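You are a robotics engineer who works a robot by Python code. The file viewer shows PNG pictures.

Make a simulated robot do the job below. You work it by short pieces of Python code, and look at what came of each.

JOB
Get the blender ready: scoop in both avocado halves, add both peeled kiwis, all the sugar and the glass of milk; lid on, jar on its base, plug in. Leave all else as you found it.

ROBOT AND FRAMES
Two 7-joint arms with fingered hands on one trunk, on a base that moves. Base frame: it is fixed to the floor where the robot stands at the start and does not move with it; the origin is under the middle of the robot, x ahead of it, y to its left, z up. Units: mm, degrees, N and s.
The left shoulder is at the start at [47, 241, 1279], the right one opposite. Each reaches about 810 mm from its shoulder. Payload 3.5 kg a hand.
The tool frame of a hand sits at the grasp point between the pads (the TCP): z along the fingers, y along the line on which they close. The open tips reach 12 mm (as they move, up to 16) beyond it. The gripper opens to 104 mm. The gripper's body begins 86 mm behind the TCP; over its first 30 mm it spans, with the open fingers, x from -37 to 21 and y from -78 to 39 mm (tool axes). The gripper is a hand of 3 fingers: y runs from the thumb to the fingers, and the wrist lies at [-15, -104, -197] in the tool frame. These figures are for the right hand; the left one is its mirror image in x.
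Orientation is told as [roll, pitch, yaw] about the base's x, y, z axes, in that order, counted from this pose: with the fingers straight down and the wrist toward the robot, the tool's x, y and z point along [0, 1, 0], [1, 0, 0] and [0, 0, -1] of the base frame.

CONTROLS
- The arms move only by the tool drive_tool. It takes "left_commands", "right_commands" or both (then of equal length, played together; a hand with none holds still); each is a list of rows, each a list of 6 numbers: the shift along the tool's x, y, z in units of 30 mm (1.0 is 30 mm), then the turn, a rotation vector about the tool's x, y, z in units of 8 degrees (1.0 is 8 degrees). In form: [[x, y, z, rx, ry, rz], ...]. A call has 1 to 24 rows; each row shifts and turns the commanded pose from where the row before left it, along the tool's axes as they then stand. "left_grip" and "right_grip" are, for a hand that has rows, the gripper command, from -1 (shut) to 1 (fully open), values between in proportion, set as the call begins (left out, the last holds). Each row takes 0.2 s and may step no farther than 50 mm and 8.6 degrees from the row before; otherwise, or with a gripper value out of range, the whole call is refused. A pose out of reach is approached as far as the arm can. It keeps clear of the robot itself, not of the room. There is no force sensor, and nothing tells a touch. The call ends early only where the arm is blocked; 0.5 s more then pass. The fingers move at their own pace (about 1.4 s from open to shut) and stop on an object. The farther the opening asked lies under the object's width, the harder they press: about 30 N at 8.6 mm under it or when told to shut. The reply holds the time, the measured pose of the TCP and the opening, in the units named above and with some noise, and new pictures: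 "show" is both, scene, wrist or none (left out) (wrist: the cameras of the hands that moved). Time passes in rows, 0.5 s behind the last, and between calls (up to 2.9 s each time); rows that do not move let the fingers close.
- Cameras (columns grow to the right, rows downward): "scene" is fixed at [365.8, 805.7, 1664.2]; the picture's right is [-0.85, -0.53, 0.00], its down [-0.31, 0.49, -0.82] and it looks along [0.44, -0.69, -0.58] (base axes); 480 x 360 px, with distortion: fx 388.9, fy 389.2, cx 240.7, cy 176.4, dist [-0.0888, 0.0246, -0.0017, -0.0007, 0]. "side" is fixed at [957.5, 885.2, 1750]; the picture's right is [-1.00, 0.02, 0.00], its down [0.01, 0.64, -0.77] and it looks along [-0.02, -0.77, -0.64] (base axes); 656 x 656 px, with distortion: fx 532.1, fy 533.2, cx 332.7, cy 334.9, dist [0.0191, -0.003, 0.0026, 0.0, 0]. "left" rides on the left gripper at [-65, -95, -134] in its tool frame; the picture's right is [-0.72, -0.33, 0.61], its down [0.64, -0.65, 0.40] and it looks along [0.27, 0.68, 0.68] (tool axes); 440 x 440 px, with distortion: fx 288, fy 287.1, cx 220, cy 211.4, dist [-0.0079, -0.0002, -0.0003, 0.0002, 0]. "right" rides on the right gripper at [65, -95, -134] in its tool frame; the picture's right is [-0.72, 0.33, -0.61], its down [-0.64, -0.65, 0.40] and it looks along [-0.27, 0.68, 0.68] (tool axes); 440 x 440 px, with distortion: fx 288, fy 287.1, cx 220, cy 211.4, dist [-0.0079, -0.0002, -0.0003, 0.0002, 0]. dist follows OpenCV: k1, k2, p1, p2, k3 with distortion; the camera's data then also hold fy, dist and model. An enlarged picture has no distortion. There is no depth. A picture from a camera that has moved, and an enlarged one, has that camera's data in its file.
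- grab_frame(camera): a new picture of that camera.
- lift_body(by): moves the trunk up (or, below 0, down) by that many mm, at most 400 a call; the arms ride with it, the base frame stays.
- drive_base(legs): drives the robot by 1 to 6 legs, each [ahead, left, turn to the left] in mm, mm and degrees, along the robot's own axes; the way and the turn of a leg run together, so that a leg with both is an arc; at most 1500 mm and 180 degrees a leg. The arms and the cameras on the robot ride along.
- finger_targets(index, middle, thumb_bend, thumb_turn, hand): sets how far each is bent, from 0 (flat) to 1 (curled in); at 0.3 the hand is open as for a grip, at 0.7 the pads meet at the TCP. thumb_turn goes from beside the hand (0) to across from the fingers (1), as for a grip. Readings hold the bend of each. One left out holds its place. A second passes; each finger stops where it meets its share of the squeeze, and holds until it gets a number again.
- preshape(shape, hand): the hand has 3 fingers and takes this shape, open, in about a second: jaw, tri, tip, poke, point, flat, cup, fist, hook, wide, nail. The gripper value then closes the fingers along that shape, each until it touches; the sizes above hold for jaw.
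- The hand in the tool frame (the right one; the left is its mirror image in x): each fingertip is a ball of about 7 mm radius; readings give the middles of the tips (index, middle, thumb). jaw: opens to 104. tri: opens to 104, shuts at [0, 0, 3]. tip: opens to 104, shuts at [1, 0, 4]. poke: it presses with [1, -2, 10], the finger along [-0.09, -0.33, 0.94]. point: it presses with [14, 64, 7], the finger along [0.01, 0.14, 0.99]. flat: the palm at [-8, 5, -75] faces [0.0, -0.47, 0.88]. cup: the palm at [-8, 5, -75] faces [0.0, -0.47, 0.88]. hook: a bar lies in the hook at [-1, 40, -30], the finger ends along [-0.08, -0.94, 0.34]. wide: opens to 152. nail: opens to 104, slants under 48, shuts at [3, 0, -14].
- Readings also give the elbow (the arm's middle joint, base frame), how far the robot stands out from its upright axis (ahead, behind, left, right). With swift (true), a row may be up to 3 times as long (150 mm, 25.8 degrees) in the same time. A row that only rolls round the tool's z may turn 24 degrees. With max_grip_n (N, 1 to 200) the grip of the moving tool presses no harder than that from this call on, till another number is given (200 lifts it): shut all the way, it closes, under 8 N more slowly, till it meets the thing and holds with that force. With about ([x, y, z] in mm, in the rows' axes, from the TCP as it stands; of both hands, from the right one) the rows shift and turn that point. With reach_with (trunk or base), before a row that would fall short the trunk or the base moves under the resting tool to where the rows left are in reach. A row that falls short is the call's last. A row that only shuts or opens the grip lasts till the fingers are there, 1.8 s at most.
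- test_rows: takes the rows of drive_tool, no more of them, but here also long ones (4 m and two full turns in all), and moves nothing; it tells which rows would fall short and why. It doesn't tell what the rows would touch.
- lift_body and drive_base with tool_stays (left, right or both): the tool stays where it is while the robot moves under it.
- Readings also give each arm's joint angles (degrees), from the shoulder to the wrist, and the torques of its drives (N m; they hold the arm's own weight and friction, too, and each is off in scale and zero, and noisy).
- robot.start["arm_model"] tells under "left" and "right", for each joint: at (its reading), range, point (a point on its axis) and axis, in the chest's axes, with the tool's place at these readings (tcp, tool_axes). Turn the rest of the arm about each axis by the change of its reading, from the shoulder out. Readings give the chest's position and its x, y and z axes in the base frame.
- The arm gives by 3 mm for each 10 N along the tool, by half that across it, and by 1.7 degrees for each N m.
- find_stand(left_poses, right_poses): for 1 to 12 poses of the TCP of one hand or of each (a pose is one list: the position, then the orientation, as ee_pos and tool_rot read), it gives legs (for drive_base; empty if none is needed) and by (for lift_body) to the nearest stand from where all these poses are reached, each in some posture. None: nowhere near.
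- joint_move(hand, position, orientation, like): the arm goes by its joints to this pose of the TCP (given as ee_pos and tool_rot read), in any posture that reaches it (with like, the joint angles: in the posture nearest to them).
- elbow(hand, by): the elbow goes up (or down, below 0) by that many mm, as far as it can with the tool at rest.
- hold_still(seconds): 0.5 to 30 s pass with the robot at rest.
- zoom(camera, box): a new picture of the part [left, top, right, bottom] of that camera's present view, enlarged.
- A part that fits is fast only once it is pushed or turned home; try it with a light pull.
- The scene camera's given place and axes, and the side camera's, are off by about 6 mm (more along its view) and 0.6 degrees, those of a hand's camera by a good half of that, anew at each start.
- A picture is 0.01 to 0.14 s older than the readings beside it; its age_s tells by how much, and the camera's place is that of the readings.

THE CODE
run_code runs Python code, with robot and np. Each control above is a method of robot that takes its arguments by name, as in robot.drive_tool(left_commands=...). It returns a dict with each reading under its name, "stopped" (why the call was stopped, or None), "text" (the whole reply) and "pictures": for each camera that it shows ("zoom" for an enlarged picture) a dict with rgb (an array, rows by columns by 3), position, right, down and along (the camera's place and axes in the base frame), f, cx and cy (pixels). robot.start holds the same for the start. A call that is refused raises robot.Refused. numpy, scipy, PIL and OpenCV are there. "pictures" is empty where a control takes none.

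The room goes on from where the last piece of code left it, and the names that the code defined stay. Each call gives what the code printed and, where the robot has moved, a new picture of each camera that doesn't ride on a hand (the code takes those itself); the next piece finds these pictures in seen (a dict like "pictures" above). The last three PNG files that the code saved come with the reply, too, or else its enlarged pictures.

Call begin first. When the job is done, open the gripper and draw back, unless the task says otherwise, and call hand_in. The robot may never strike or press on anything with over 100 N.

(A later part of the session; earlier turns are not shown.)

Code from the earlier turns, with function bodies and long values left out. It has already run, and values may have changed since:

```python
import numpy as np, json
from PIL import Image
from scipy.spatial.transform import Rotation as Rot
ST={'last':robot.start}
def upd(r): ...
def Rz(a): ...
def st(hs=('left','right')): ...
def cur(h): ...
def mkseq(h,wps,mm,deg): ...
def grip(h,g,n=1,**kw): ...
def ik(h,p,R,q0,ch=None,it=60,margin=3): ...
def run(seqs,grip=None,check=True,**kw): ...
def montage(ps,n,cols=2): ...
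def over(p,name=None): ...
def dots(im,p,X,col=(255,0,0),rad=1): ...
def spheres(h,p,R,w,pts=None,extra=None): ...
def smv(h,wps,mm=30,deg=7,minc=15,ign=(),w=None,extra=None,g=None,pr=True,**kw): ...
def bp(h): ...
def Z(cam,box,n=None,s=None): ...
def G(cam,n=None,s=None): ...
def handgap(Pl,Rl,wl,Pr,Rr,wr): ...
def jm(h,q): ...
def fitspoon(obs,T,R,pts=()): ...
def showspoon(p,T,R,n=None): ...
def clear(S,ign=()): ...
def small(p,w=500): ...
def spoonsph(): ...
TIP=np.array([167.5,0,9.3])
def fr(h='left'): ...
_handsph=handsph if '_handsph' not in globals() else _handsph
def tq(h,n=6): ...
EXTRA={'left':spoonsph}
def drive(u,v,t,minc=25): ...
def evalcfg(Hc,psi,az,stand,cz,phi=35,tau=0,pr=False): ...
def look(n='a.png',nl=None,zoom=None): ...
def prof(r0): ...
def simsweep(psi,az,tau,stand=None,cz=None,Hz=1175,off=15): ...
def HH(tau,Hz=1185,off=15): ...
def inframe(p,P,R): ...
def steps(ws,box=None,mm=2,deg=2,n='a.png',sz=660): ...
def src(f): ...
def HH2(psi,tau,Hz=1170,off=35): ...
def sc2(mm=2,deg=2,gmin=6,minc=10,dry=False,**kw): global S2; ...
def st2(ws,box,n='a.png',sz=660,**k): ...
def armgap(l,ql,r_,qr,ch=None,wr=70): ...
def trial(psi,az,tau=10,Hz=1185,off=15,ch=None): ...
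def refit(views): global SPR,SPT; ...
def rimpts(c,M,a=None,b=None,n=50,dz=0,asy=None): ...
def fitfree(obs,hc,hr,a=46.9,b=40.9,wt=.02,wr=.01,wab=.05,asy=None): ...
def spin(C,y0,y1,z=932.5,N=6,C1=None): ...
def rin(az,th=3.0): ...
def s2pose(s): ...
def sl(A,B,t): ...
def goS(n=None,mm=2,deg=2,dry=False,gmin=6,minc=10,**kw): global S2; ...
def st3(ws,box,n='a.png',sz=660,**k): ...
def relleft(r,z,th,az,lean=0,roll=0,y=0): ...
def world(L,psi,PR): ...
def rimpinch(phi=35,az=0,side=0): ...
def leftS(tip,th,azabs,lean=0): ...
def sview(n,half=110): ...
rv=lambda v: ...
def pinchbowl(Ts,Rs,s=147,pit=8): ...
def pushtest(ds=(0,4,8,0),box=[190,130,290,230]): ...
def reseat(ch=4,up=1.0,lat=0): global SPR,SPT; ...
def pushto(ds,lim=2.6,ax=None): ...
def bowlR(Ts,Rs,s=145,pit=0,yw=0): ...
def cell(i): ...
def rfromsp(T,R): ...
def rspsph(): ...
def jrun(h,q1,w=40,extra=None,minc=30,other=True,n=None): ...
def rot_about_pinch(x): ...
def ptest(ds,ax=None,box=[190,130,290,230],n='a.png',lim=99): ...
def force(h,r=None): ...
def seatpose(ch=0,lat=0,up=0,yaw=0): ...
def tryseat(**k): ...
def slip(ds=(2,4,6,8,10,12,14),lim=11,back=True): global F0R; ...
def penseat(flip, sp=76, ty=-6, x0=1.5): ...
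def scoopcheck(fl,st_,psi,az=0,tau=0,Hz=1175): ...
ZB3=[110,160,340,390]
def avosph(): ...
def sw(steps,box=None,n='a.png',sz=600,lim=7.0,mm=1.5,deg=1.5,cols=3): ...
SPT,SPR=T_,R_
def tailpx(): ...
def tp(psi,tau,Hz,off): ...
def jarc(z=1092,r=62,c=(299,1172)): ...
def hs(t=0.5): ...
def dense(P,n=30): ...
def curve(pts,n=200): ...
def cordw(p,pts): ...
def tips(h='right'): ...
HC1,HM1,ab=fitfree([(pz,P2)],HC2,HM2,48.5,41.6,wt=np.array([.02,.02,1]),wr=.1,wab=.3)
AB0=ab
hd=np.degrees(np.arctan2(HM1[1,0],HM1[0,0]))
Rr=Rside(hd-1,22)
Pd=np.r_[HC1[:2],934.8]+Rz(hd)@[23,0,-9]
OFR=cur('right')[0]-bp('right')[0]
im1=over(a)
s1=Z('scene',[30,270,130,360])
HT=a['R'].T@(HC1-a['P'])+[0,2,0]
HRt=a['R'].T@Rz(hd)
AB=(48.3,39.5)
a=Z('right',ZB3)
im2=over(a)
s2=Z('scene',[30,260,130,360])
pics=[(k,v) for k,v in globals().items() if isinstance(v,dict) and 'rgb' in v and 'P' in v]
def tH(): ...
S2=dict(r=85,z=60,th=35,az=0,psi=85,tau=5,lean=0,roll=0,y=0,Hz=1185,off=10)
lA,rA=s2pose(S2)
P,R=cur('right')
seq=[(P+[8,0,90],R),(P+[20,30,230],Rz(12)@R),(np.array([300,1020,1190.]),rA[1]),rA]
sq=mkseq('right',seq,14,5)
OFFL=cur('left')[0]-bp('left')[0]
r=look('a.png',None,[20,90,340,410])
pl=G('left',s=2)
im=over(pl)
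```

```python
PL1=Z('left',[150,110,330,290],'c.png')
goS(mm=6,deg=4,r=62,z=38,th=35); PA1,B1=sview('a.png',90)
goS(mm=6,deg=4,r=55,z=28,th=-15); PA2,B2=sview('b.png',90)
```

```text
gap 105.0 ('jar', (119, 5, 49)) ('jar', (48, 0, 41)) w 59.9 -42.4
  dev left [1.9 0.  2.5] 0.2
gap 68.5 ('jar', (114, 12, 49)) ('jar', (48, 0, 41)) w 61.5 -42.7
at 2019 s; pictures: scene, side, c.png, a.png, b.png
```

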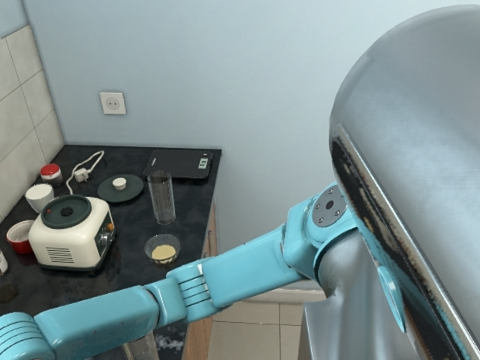

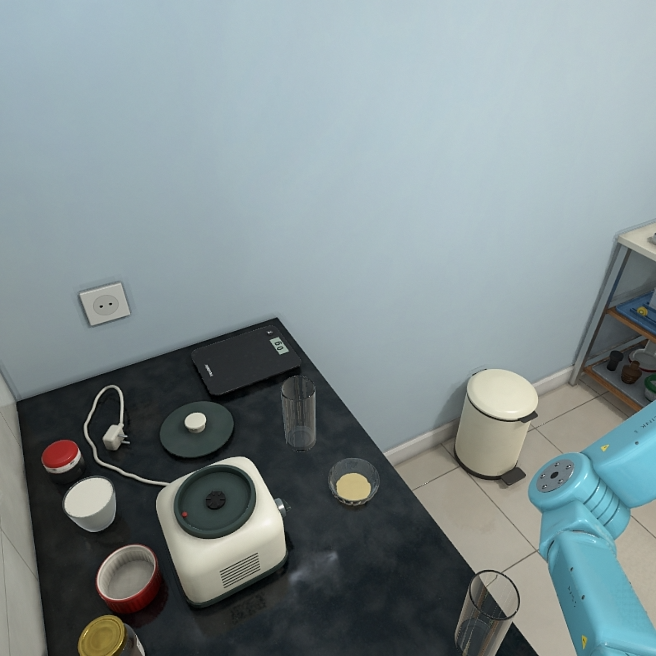

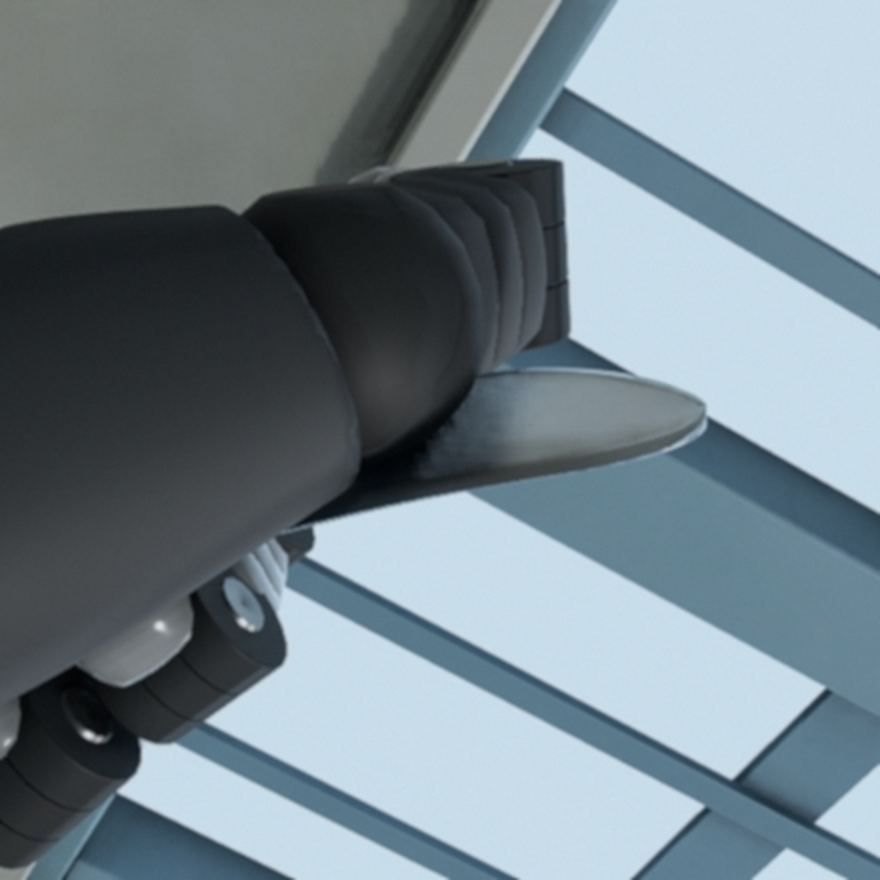

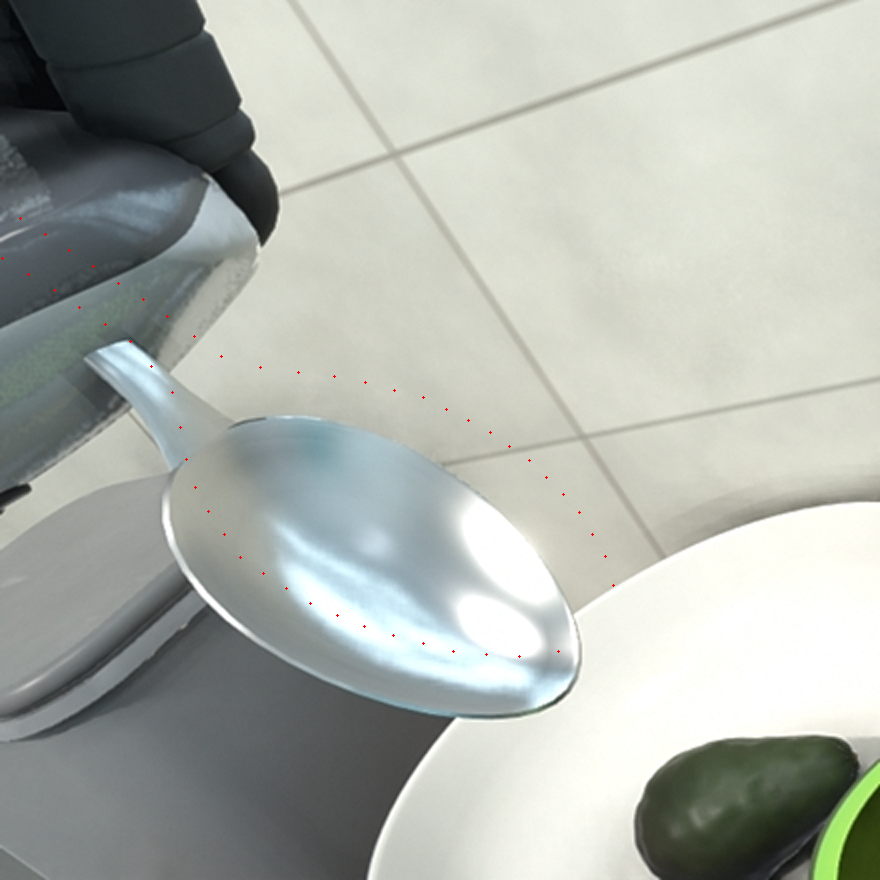

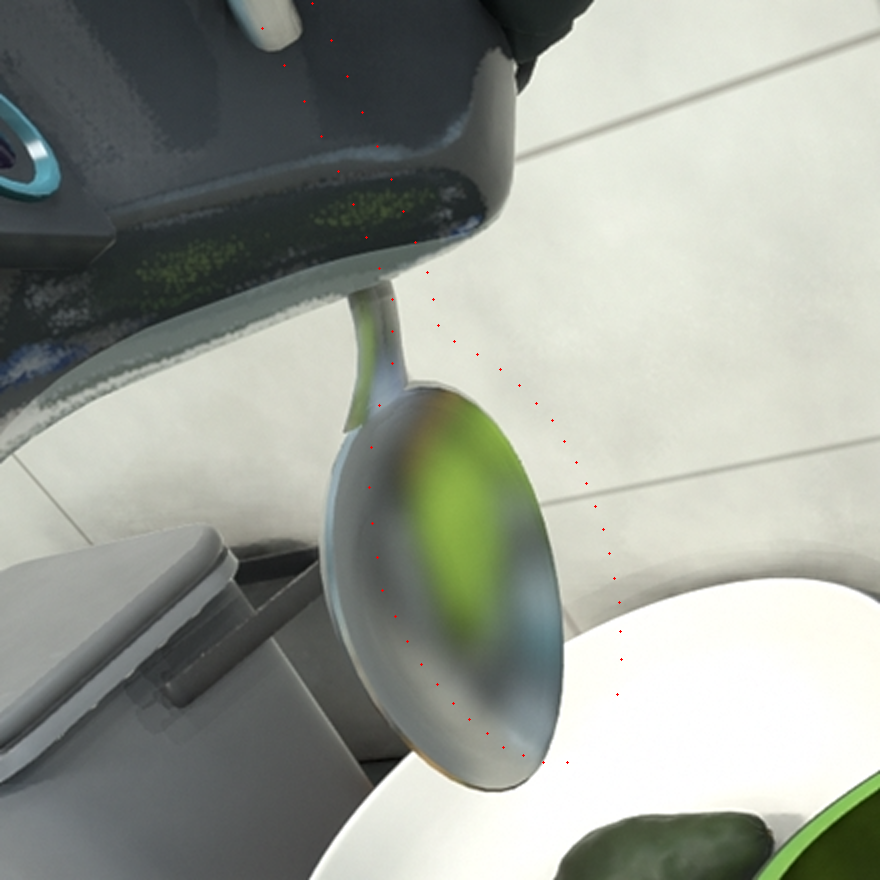

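```python
PT1=np.array([(240,421),(290,416),(350,426),(420,452),(490,502),(545,562),(574,615),(581,660),(565,695),(525,714),(470,718),(400,708),(320,679),(250,637),(195,587),(165,530),(165,490),(160,450),(125,402),(90,363),(205,403),(165,372),(135,343)],float)
PT2=np.array([(415,384),(450,387),(490,418),(525,470),(552,550),(563,640),(557,720),(535,772),(500,791),(460,781),(410,745),(360,680),(328,600),(323,520),(337,455),(352,400),(355,345),(349,298),(406,365),(399,320),(391,283)],float)
PT3=np.array([(500,371),(560,367),(620,372),(680,390),(680,444),(620,463),(540,480),(450,496),(350,517)],float)
obs=[(inframe(PA1,B1['P'],B1['R']),PT1),(inframe(PA2,B2['P'],B2['R']),PT2),(inframe(PL1,PL1['P'],PL1['R']),PT3)]
T_,R_,e=fitspoon(obs,SPT,SPR,pts=[(obs[2][0],0,707,415)]); print(e,T_,R_.round(2).tolist(),T_+R_@TIP,'old',SPT,SPT+SPR@TIP,np.degrees(Rot.from_matrix(SPR.T@R_).as_rotvec())); SPT,SPR=T_,R_
Image.fromarray(np.hstack([small(showspoon(PA1,B1['P']+B1['R']@SPT,B1['R']@SPR),600),small(showspoon(PA2,B2['P']+B2['R']@SPT,B2['R']@SPR),600),small(showspoon(PL1,PL1['P']+PL1['R']@SPT,PL1['R']@SPR),600)])).save('b.png')
fr('left')
for r_,z_,th in ((44,6,-18),(43,-10,-16),(38,-20,-3),(28,-27,15),(15,-31,32),(1,-34,43),(-8,-33,51),(-20,-30,58)):
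    s=dict(S2,r=r_,z=z_,th=th); l,r=s2pose(s);Hc,HR=HH2(85,5,1185,10); X=rimpts(Hc,HR,*AB); S=spheres('left',*l,0); print(r_,z_,th,handgap(*l,0,*r,55),(np.linalg.norm(S[:,None,:3]-X[None],axis=2)-S[:,3:4]).min().round(1))
```

```text
0.8471021693514836 [-58.  -30.5 -56.1] [[0.79, -0.2, 0.58], [0.4, 0.89, -0.23], [-0.47, 0.41, 0.78]] [  79.1   34.1 -127.9] old [-62.  -26.8 -60.8] [  81.    37.5 -120.5] [-2.   4.4 -1.4]
40.1 [[-6.9, -3.8, -64.1], [9.7, -3.7, -70.1], [-43.7, 29.1, -39.0]] [1.0, 1.0, 0.91, 0.2]
44 6 -18 (43.0, (np.int64(13), np.int64(0))) 62.3
43 -10 -16 (31.1, (np.int64(13), np.int64(0))) 47.0
38 -20 -3 (31.4, (np.int64(10), np.int64(5))) 39.6
28 -27 15 (29.0, (np.int64(10), np.int64(7))) 29.3
15 -31 32 (21.7, (np.int64(10), np.int64(9))) 17.4
1 -34 43 (11.1, (np.int64(10), np.int64(9))) 4.7
-8 -33 51 (5.3, (np.int64(10), np.int64(9))) -2.3
-20 -30 58 (-3.0, (np.int64(10), np.int64(9))) -11.2
at 2019 s; pictures: b.png
```

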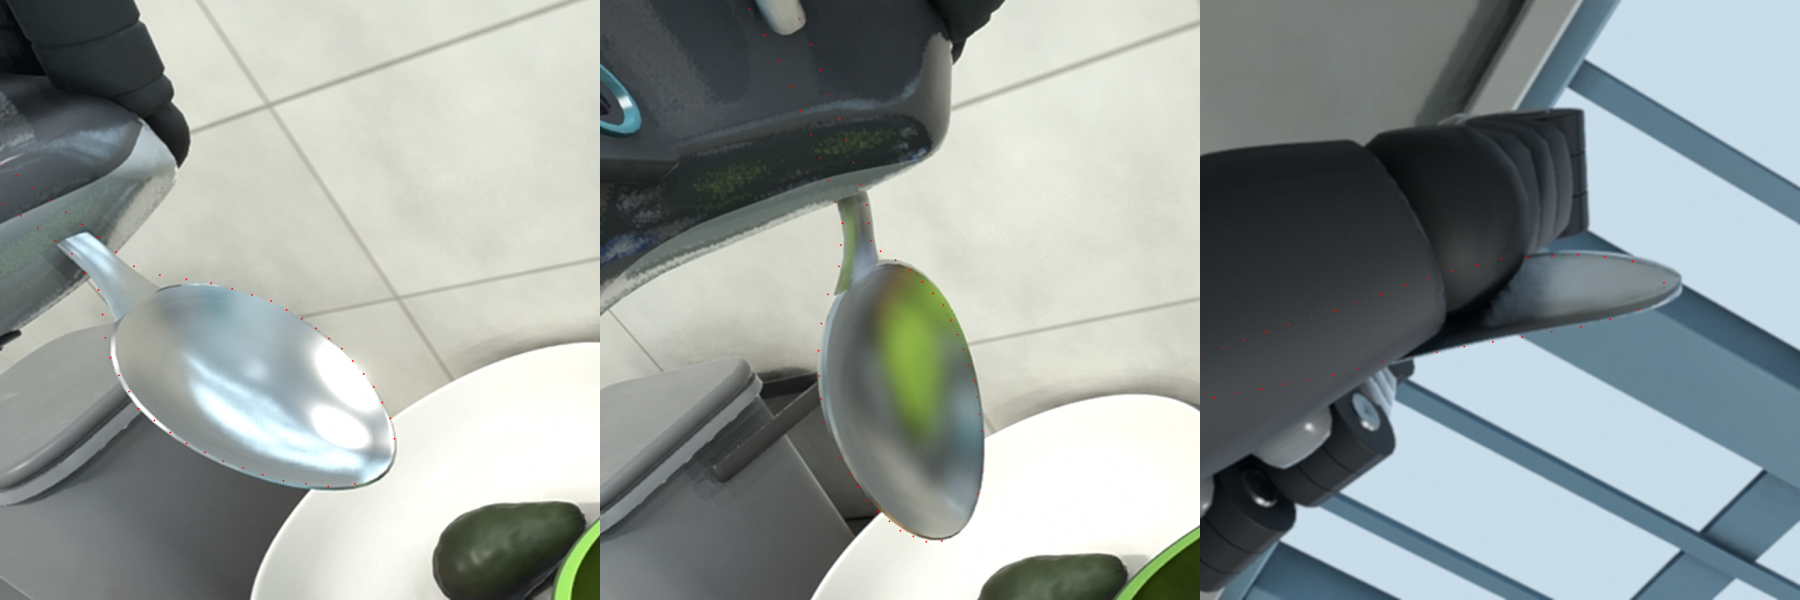

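```python
ZS=[90,140,300,350]
goS(mm=3,deg=3,r=46,z=12,th=-15); OFFL=OFFL+(s2pose(S2)[0][0]-OFFL-bp('left')[0]); print(OFFL)
goS(r=43,z=5,th=-20); hs(); F0R=force('right')
sw([dict(r=43,z=-3,th=-20),dict(r=42,z=-12,th=-16),dict(r=39.5,z=-19,th=-12),dict(r=37,z=-24,th=-8)],cols=2,sz=660,lim=8)
```

```text
gap 53.9 ('jar', (99, 7, 49)) ('jar', (48, 0, 41)) w 62.7 -42.7
[-1.   1.3  0. ]
gap 39.7 ('jar', (93, 3, 49)) ('jar', (48, 0, 41)) w 62.7 -42.7
gap 32.1 ('jar', (85, 5, 49)) ('jar', (48, 0, 41)) w 62.7 -42.7
{'r': 43, 'z': -3, 'th': -20} tip [41.6  0.8 -2.6] F_H [-0.4 -0.1  0.1] F_sp [-0.2  0.1  0.4] [[5.8, 36.4, 4.3], [-11.4, 30.1, 4.5], [0.5, -42.7, 3.0]]
gap 30.0 ('jar', (76, 6, 49)) ('jar', (48, 0, 41)) w 62.7 -42.7
{'r': 42, 'z': -12, 'th': -16} tip [ 39.8   1.2 -10.1] F_H [ 0.8 -0.3 -0. ] F_sp [ 0.3  0.3 -0.8] [[5.8, 36.4, 4.3], [-11.4, 30.1, 4.5], [0.5, -42.7, 3.0]]
  dev right [ 2.6  2.4 -1.1] 0.4
gap 27.9 ('jar', (69, 4, 49)) ('jar', (48, 0, 41)) w 62.7 -42.7
{'r': 39.5, 'z': -19, 'th': -12} tip [ 36.6   2.2 -17.7] F_H [ 0.2  1.1 -1.4] F_sp [ 1.4 -1.1  0.1] [[5.8, 36.4, 4.3], [-11.4, 30.1, 4.5], [0.5, -42.7, 3.0]]
  dev right [ 2.7  2.3 -0.6] 0.4
gap 25.5 ('jar', (65, 3, 49)) ('jar', (48, 0, 41)) w 61.5 -41.3
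{'r': 37, 'z': -24, 'th': -8} tip [ 33.6   2.7 -22.7] F_H [-0.8  1.2 -1.3] F_sp [ 1.2 -1.3  1. ] [[6.2, 33.3, 4.7], [-12.2, 30.7, 3.7], [0.1, -41.3, 3.5]]
at 2028 s; pictures: scene, side, a.png
```

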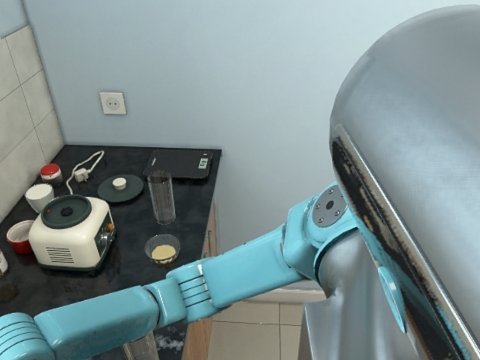

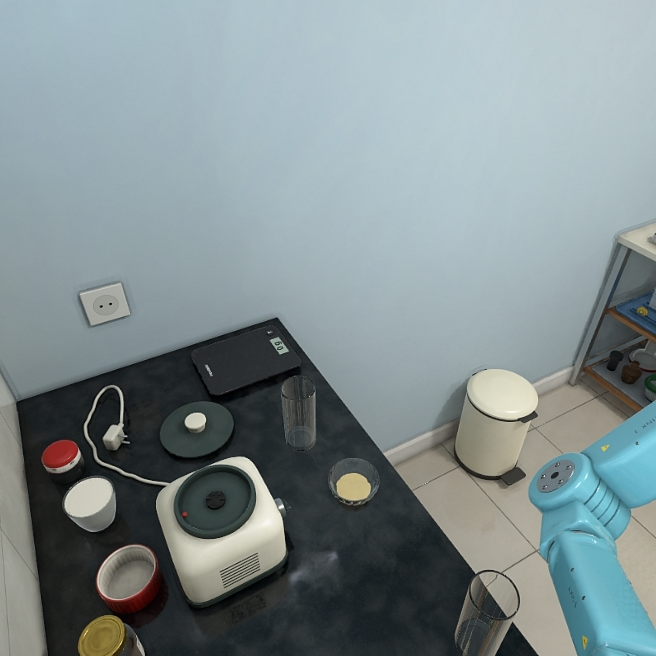

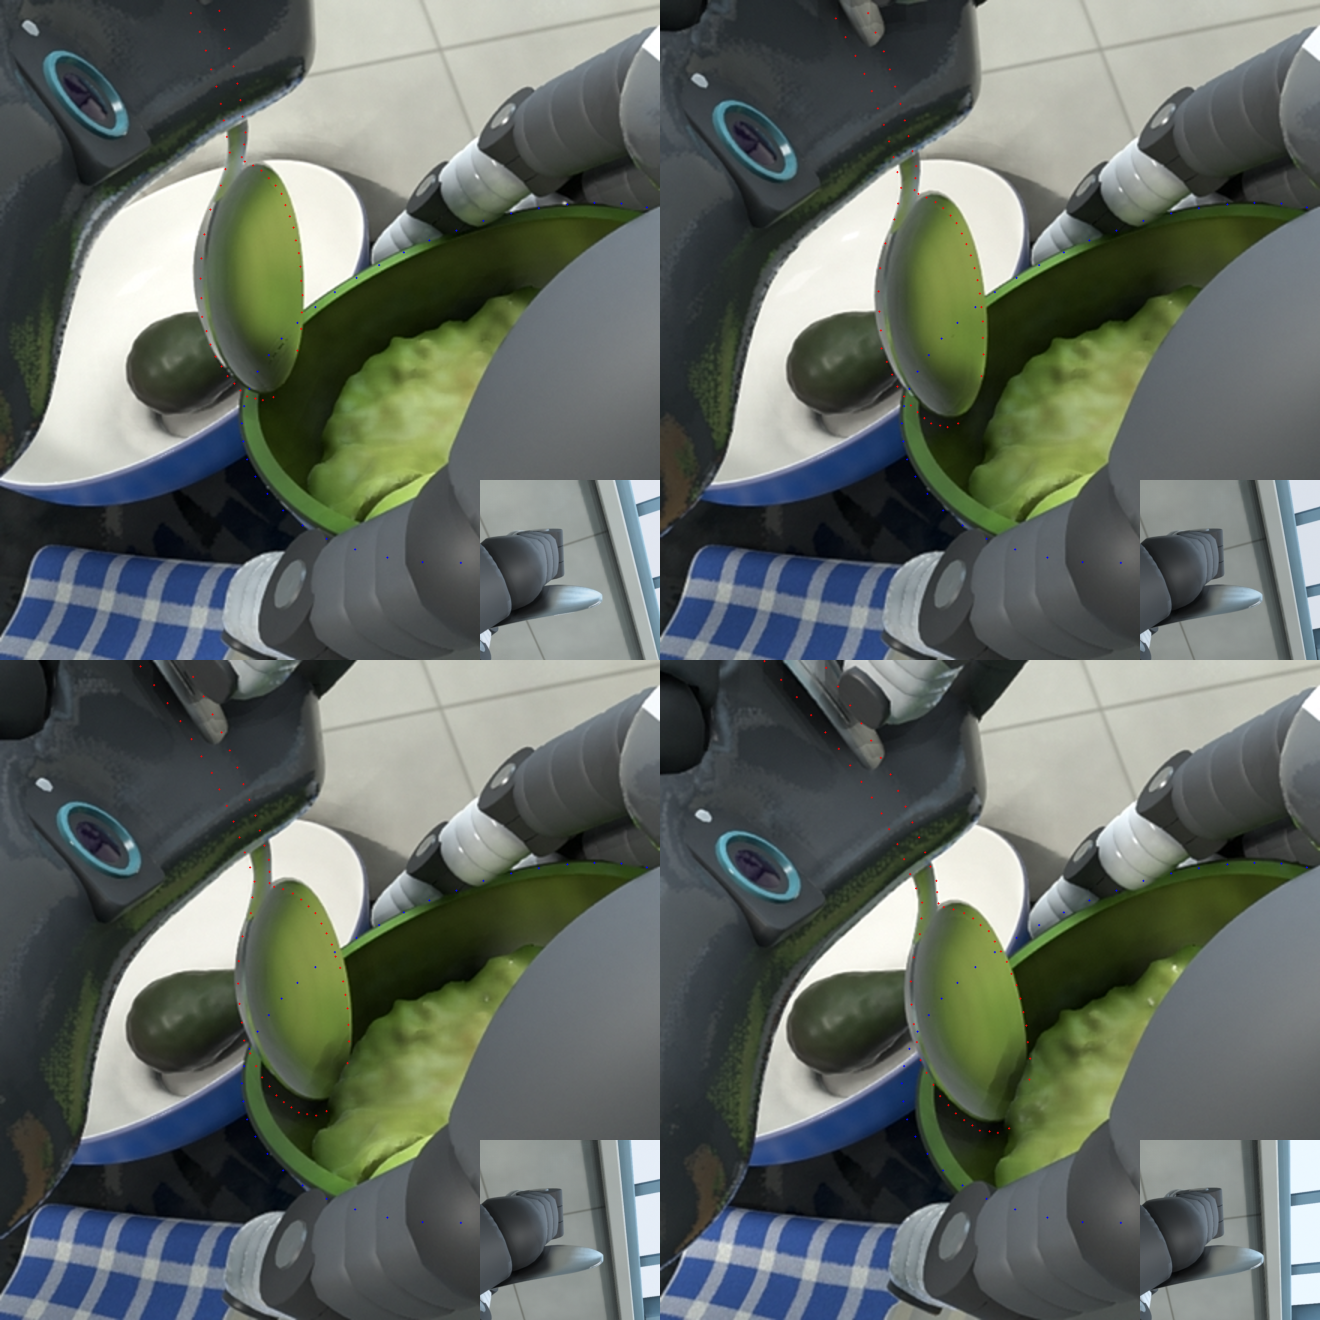

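```python
hs(1); fr('right'); pr_=Z('right',[130,180,330,380]); a=G('right'); b=G('left'); im=showspoon(pr_,b['P']+b['R']@SPT,b['R']@SPR); dots(im,pr_,rimpts(a['P']+a['R']@HT,a['R']@HRt,*AB),(0,0,255),2); Image.fromarray(im).save('a.png'); print(-(force('right')-F0R))
```

```text
48.0 [[6.3, 28.1, 2.8], [-12.0, 27.0, 4.6], [-0.2, -39.0, 2.7]] [0.55, 0.55, 0.49, 1.0]
[ 0.7  1.4 -0.3]
at 2029 s; pictures: scene, side, a.png
```

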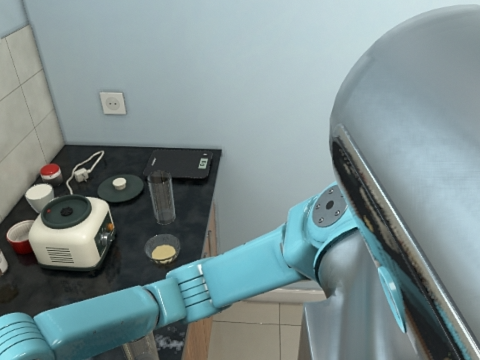

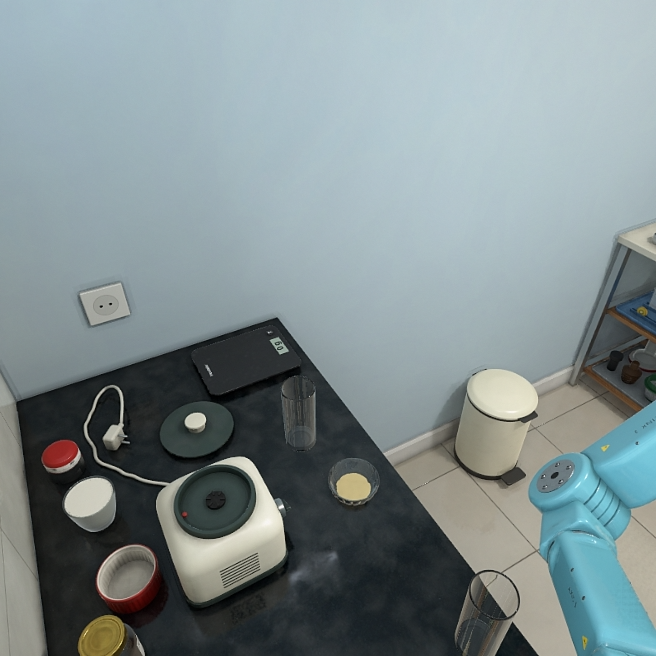

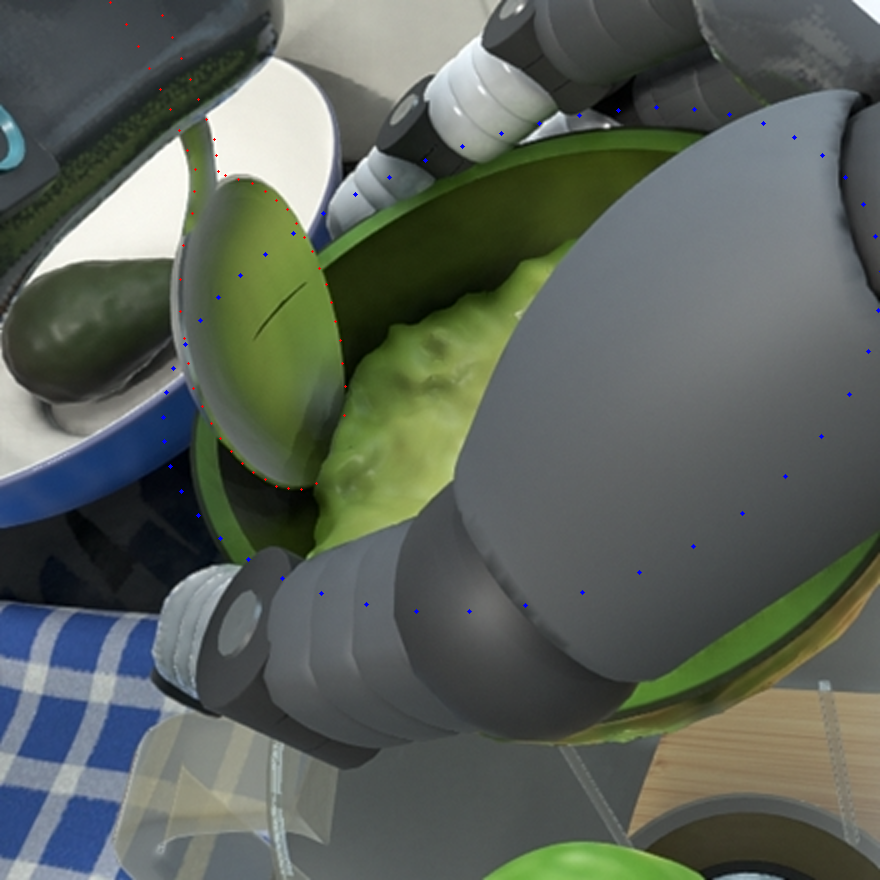

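```python
PR=np.array([(192,465),(196,422),(203,518),(228,560),(325,250),(380,210),(440,178),(520,145),(600,128),(700,130),(878,545),(820,598),(740,655),(680,691),(625,714)],float)
hc,hr=a['P']+a['R']@HT,a['R']@HRt
c,M,ab=fitfree([(pr_,PR)],hc,hr,48.4,41.5,wt=.03,wr=.02,wab=3)
HTn=a['R'].T@(c-a['P']); HRn=a['R'].T@M; print(HTn,HRn.round(2))
print('tips in H',[(HRn.T@(np.array(t)-HTn)).round(1) for t in ST['last']['right_fingertips']])
S=_handsph('right',60); print(np.c_[(S[:,:3]-HTn)@HRn,S[:,3]].round()[[*range(0,33,3),32,33,34]])
im=over(pr_); dots(im,pr_,rimpts(c,M,*ab),(255,0,0),2); Image.fromarray(im).save('a.png')
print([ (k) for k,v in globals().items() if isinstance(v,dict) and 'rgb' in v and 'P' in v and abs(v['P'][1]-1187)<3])
```

```text
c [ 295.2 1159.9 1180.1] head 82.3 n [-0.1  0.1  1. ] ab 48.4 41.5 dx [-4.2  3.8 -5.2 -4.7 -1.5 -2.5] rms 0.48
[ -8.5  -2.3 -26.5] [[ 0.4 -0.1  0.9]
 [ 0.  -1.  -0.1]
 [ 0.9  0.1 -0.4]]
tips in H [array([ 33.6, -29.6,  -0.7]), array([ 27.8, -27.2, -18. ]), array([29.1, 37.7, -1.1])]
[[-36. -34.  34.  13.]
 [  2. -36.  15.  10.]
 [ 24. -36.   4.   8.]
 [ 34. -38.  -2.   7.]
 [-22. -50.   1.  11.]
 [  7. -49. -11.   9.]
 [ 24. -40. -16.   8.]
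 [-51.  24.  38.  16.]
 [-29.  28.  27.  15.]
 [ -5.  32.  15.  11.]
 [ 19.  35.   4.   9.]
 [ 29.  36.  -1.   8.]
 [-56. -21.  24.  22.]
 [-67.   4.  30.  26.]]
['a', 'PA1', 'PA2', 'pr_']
at 2029 s; pictures: a.png
```

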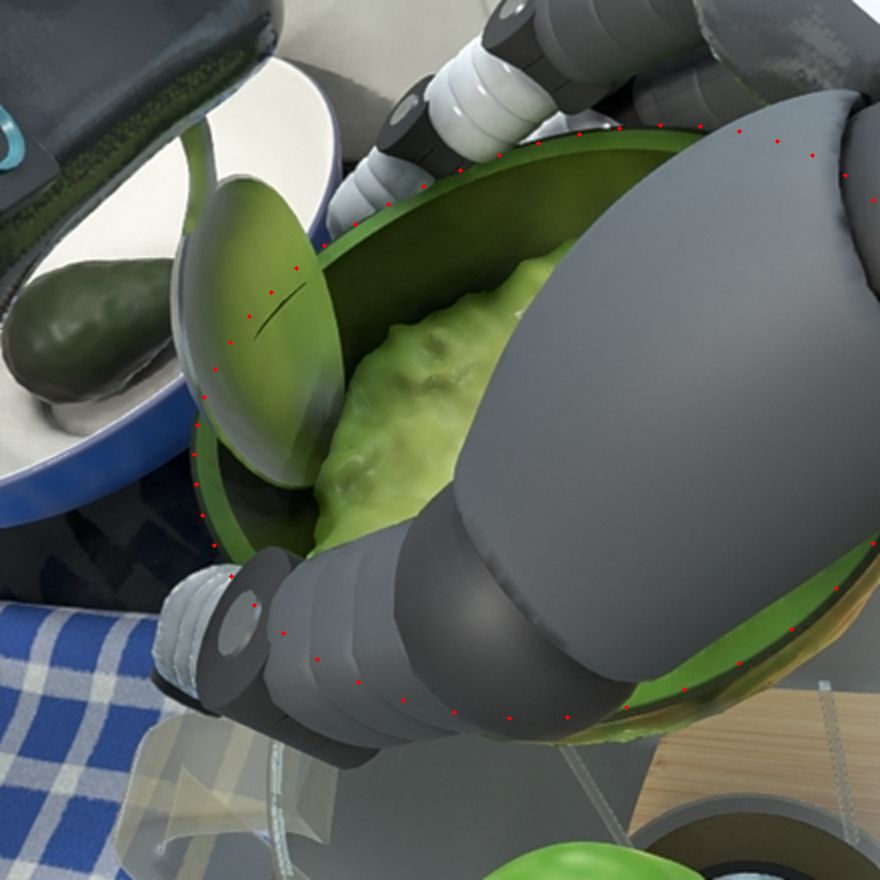

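```python
ims=[small(over(pr_),600)]
for i in range(2):
    hs(0.5); fr('right'); p=Z('right',[130,180,330,380]); im=over(p); dots(im,p,rimpts(c,M,*ab),(255,0,0),2); ims.append(small(im,600))
Image.fromarray(np.hstack(ims)).save('a.png'); print(-(force('right')-F0R))
```

```text
47.7 [[6.3, 28.1, 2.8], [-12.0, 27.0, 4.6], [-0.4, -38.3, 2.8]] [0.55, 0.55, 0.5, 1.0]
47.3 [[6.3, 28.1, 2.8], [-12.0, 27.0, 4.6], [-1.0, -37.4, 3.7]] [0.54, 0.54, 0.5, 1.0]
[ 1.6  2.6 -0.6]
at 2030 s; pictures: scene, side, a.png
```

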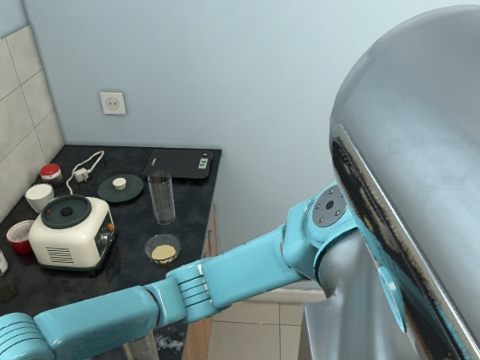

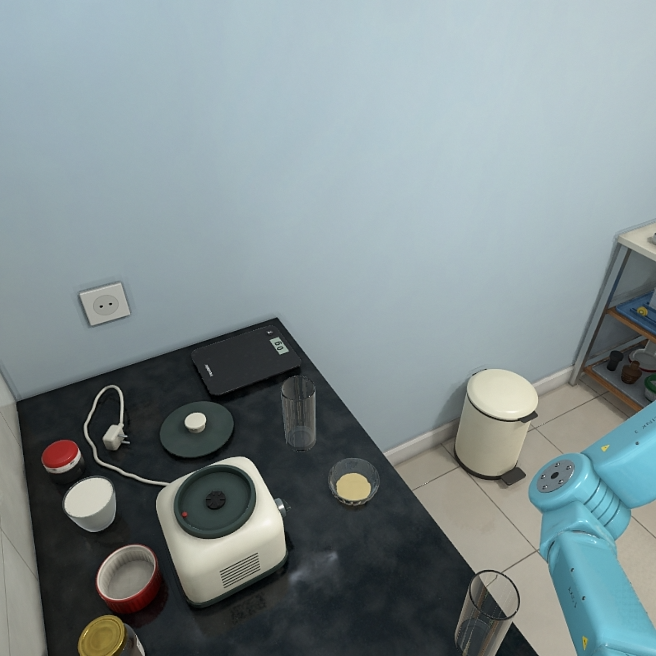

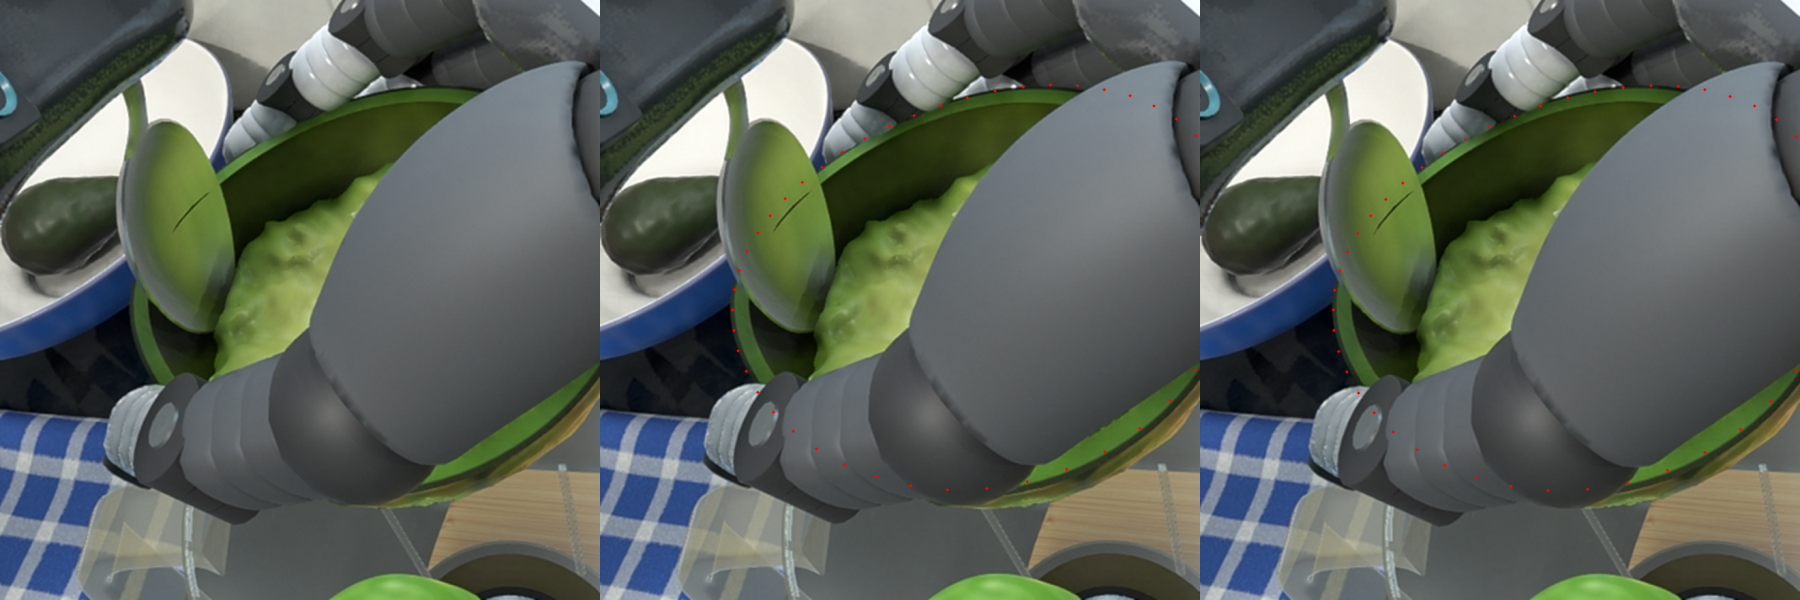

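```python
for s in (dict(off=42,Hz=1135,r=39,z=-13,th=-14),dict(off=42,Hz=1122,r=39,z=-10,th=-14)):
    s1=dict(S2,**s); l,r=s2pose(s1)
    for h,x,w_ in (('left',l,0),('right',r,55)):
        q,e,ea,pts=ik(h,*x,ST['last'][h+'_joint angles']); S=spheres(h,*x,w_,pts)
        d=np.linalg.norm(S[:,None,:3]-jarc()[None],axis=2).min(1)-S[:,3]
        print(h,round(e,1),round(jm(h,q)),'rim',d.min().round(1),d.argmin(),sorted((round(v[0]),k) for k,v in clear(S,('jar',)).items())[:3])
    hc_=r[0]+r[1]@HTn; print('H centre',hc_)
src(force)
```

```text
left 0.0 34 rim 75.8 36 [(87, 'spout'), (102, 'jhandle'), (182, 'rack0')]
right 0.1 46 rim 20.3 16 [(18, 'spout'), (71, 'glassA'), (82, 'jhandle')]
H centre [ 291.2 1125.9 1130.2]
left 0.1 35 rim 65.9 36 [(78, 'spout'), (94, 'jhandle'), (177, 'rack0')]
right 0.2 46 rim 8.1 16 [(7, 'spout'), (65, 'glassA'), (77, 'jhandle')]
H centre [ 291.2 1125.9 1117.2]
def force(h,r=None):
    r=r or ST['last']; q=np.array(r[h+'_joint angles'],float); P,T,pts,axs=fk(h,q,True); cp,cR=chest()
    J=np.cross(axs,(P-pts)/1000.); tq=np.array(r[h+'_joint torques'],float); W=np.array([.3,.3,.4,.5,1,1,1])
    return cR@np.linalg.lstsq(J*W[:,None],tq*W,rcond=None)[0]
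at 2030 s; pictures: none, as the robot has not moved
```

```python
BXR=[130,180,330,380]
def snap():
    p=Z('right',BXR); im=over(p); dots(im,p,rimpts(p['P']+p['R']@HTn,p['R']@HRn,48.4,41.5),(255,0,0),2); dots(im,p,rimpts(p['P']+p['R']@HT,p['R']@HRt,*AB),(0,0,255),2); return small(im,500),p
goS(mm=4,deg=3,minc=-100,off=42,Hz=1137,r=39,z=-13,th=-14); F1=force('right'); ims=[snap()[0]]
for hz in (1132,1129,1126,1123,1120):
    goS(mm=2,minc=-100,Hz=hz); F=-(force('right')-F1); im,pp=snap(); ims.append(im); print(hz,bp('right')[0],F,ST['last']['right_fingertips'])
    if abs(F[2])>6: break
montage(ims,'a.png',3)
```

```text
dev right [ 1.4  2.7 -0.8] 0.4
gap 26.3 ('jar', (28, 7, 49)) ('jar', (0, 7, 41)) w 47.6 -38.2
  dev right [ 1.1  3.4 -1.1] 0.3
gap 31.0 ('jar', (23, 1, 49)) ('jar', (-5, 1, 41)) w 47.4 -38.2
1132 [ 297.9 1156.5 1122.2] [-2.9 -1.4  2.8] [[6.6, 26.7, 3.3], [-10.9, 25.0, 5.1], [-0.2, -38.2, 2.8]]
  dev right [ 0.   4.1 -0.4] 0.4
gap 31.0 ('jar', (20, 0, 49)) ('jar', (-8, 0, 41)) w 47.5 -38.0
1129 [ 296.9 1156.6 1119.5] [-2.9 -0.9  2.7] [[6.6, 26.7, 3.3], [-11.2, 24.1, 4.0], [0.9, -38.0, 2.6]]
  dev right [2.3 2.1 1.2] 0.4
gap 31.0 ('jar', (17, 0, 49)) ('jar', (-11, 0, 41)) w 36.3 -26.0
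1126 [ 297.9 1155.4 1117. ] [ 0.1 -0.3 -0.1] [[4.9, 22.8, 3.2], [-11.1, 17.0, 3.0], [0.5, -26.0, 1.5]]
gap 31.0 ('jar', (14, 0, 49)) ('jar', (-14, 0, 41)) w 16.8 -15.1
1123 [ 296.9 1154.9 1114.5] [ 0.3 -0.7  1.7] [[6.0, 11.2, 2.2], [-11.5, 5.7, 2.9], [0.6, -15.1, 0.7]]
gap 31.0 ('jar', (11, 0, 49)) ('jar', (-17, 0, 41)) w 8.3 -13.1
1120 [ 296.9 1154.  1113.1] [-1.7 -2.2  4.9] [[6.6, 9.3, 3.5], [-11.6, 4.1, 5.2], [1.7, -13.1, 3.0]]
at 2036 s; pictures: scene, side, a.png
```

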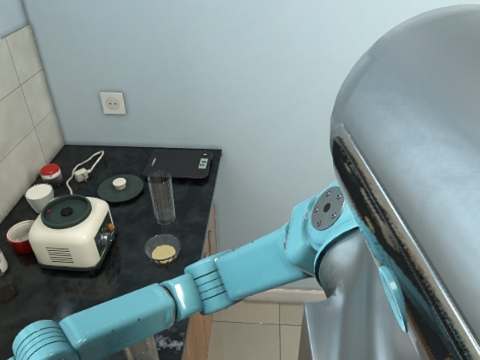

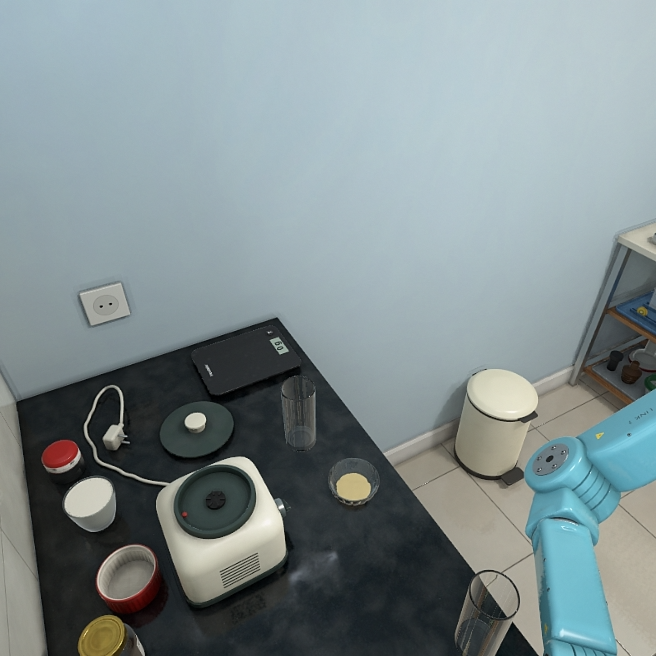

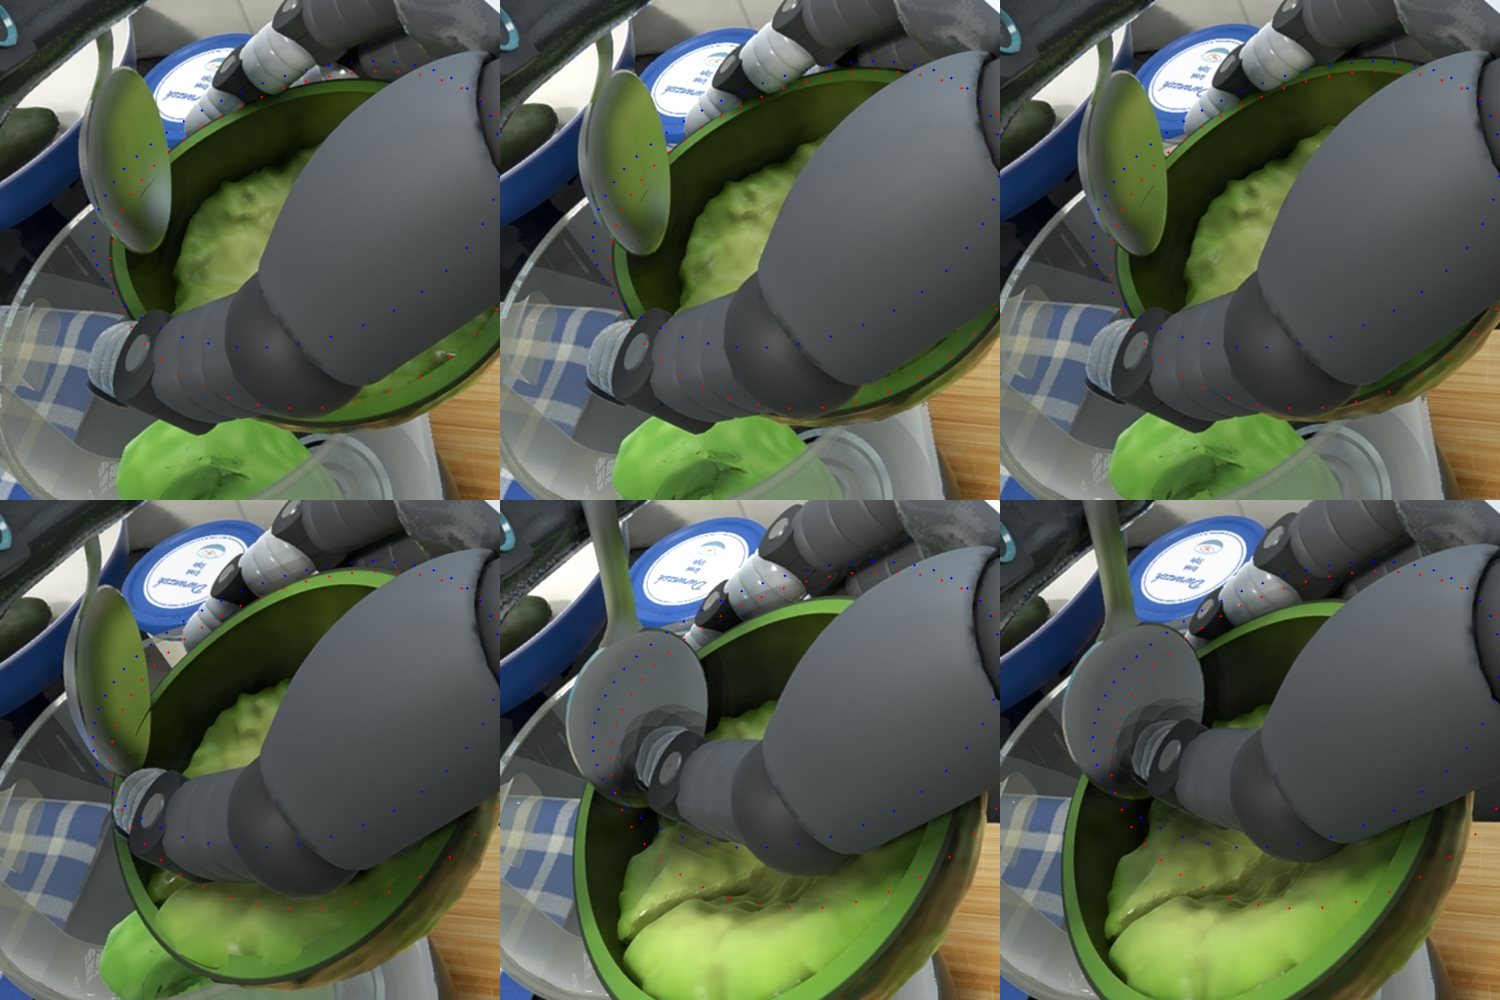

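```python
PX=G('right','a.png',2); PXz=Z('right',[110,170,370,430],'b.png'); PXL=Z('left',[150,110,330,290],'c.png'); st(); fr('right'); fr('left')
```

```text
t 2035.9 base [-257.  1156.4    0.4] chest [-244.3 1157.3 1361.6] trunk [-454.0, 300.0]
left [ 328.8 1084.3 1228.4] rpy [-111.6   20.9   12.8] w 35.4 fingers q [  63.3   19.7  -83.7   87.6  -40.8  -33.2 -136.2] elb [  34.9 1470.8 1219.1]
right [ 296.9 1153.7 1112.9] rpy [62.6  0.2 -6. ] w 8.3 jaw q [ 36.7  23.2 -41.6  94.4  42.9 -37.   69.7] elb [ -43.   818.  1134.8]
8.3 [[6.6, 9.3, 3.5], [-11.6, 4.1, 5.2], [1.7, -13.1, 3.0]] [0.7, 0.7, 0.63, 1.0]
35.4 [[-8.1, -2.0, -66.6], [9.7, -3.7, -70.1], [-42.5, 23.2, -40.4]] [1.0, 1.0, 1.0, 0.34]
at 2036 s; pictures: a.png, b.png, c.png
```

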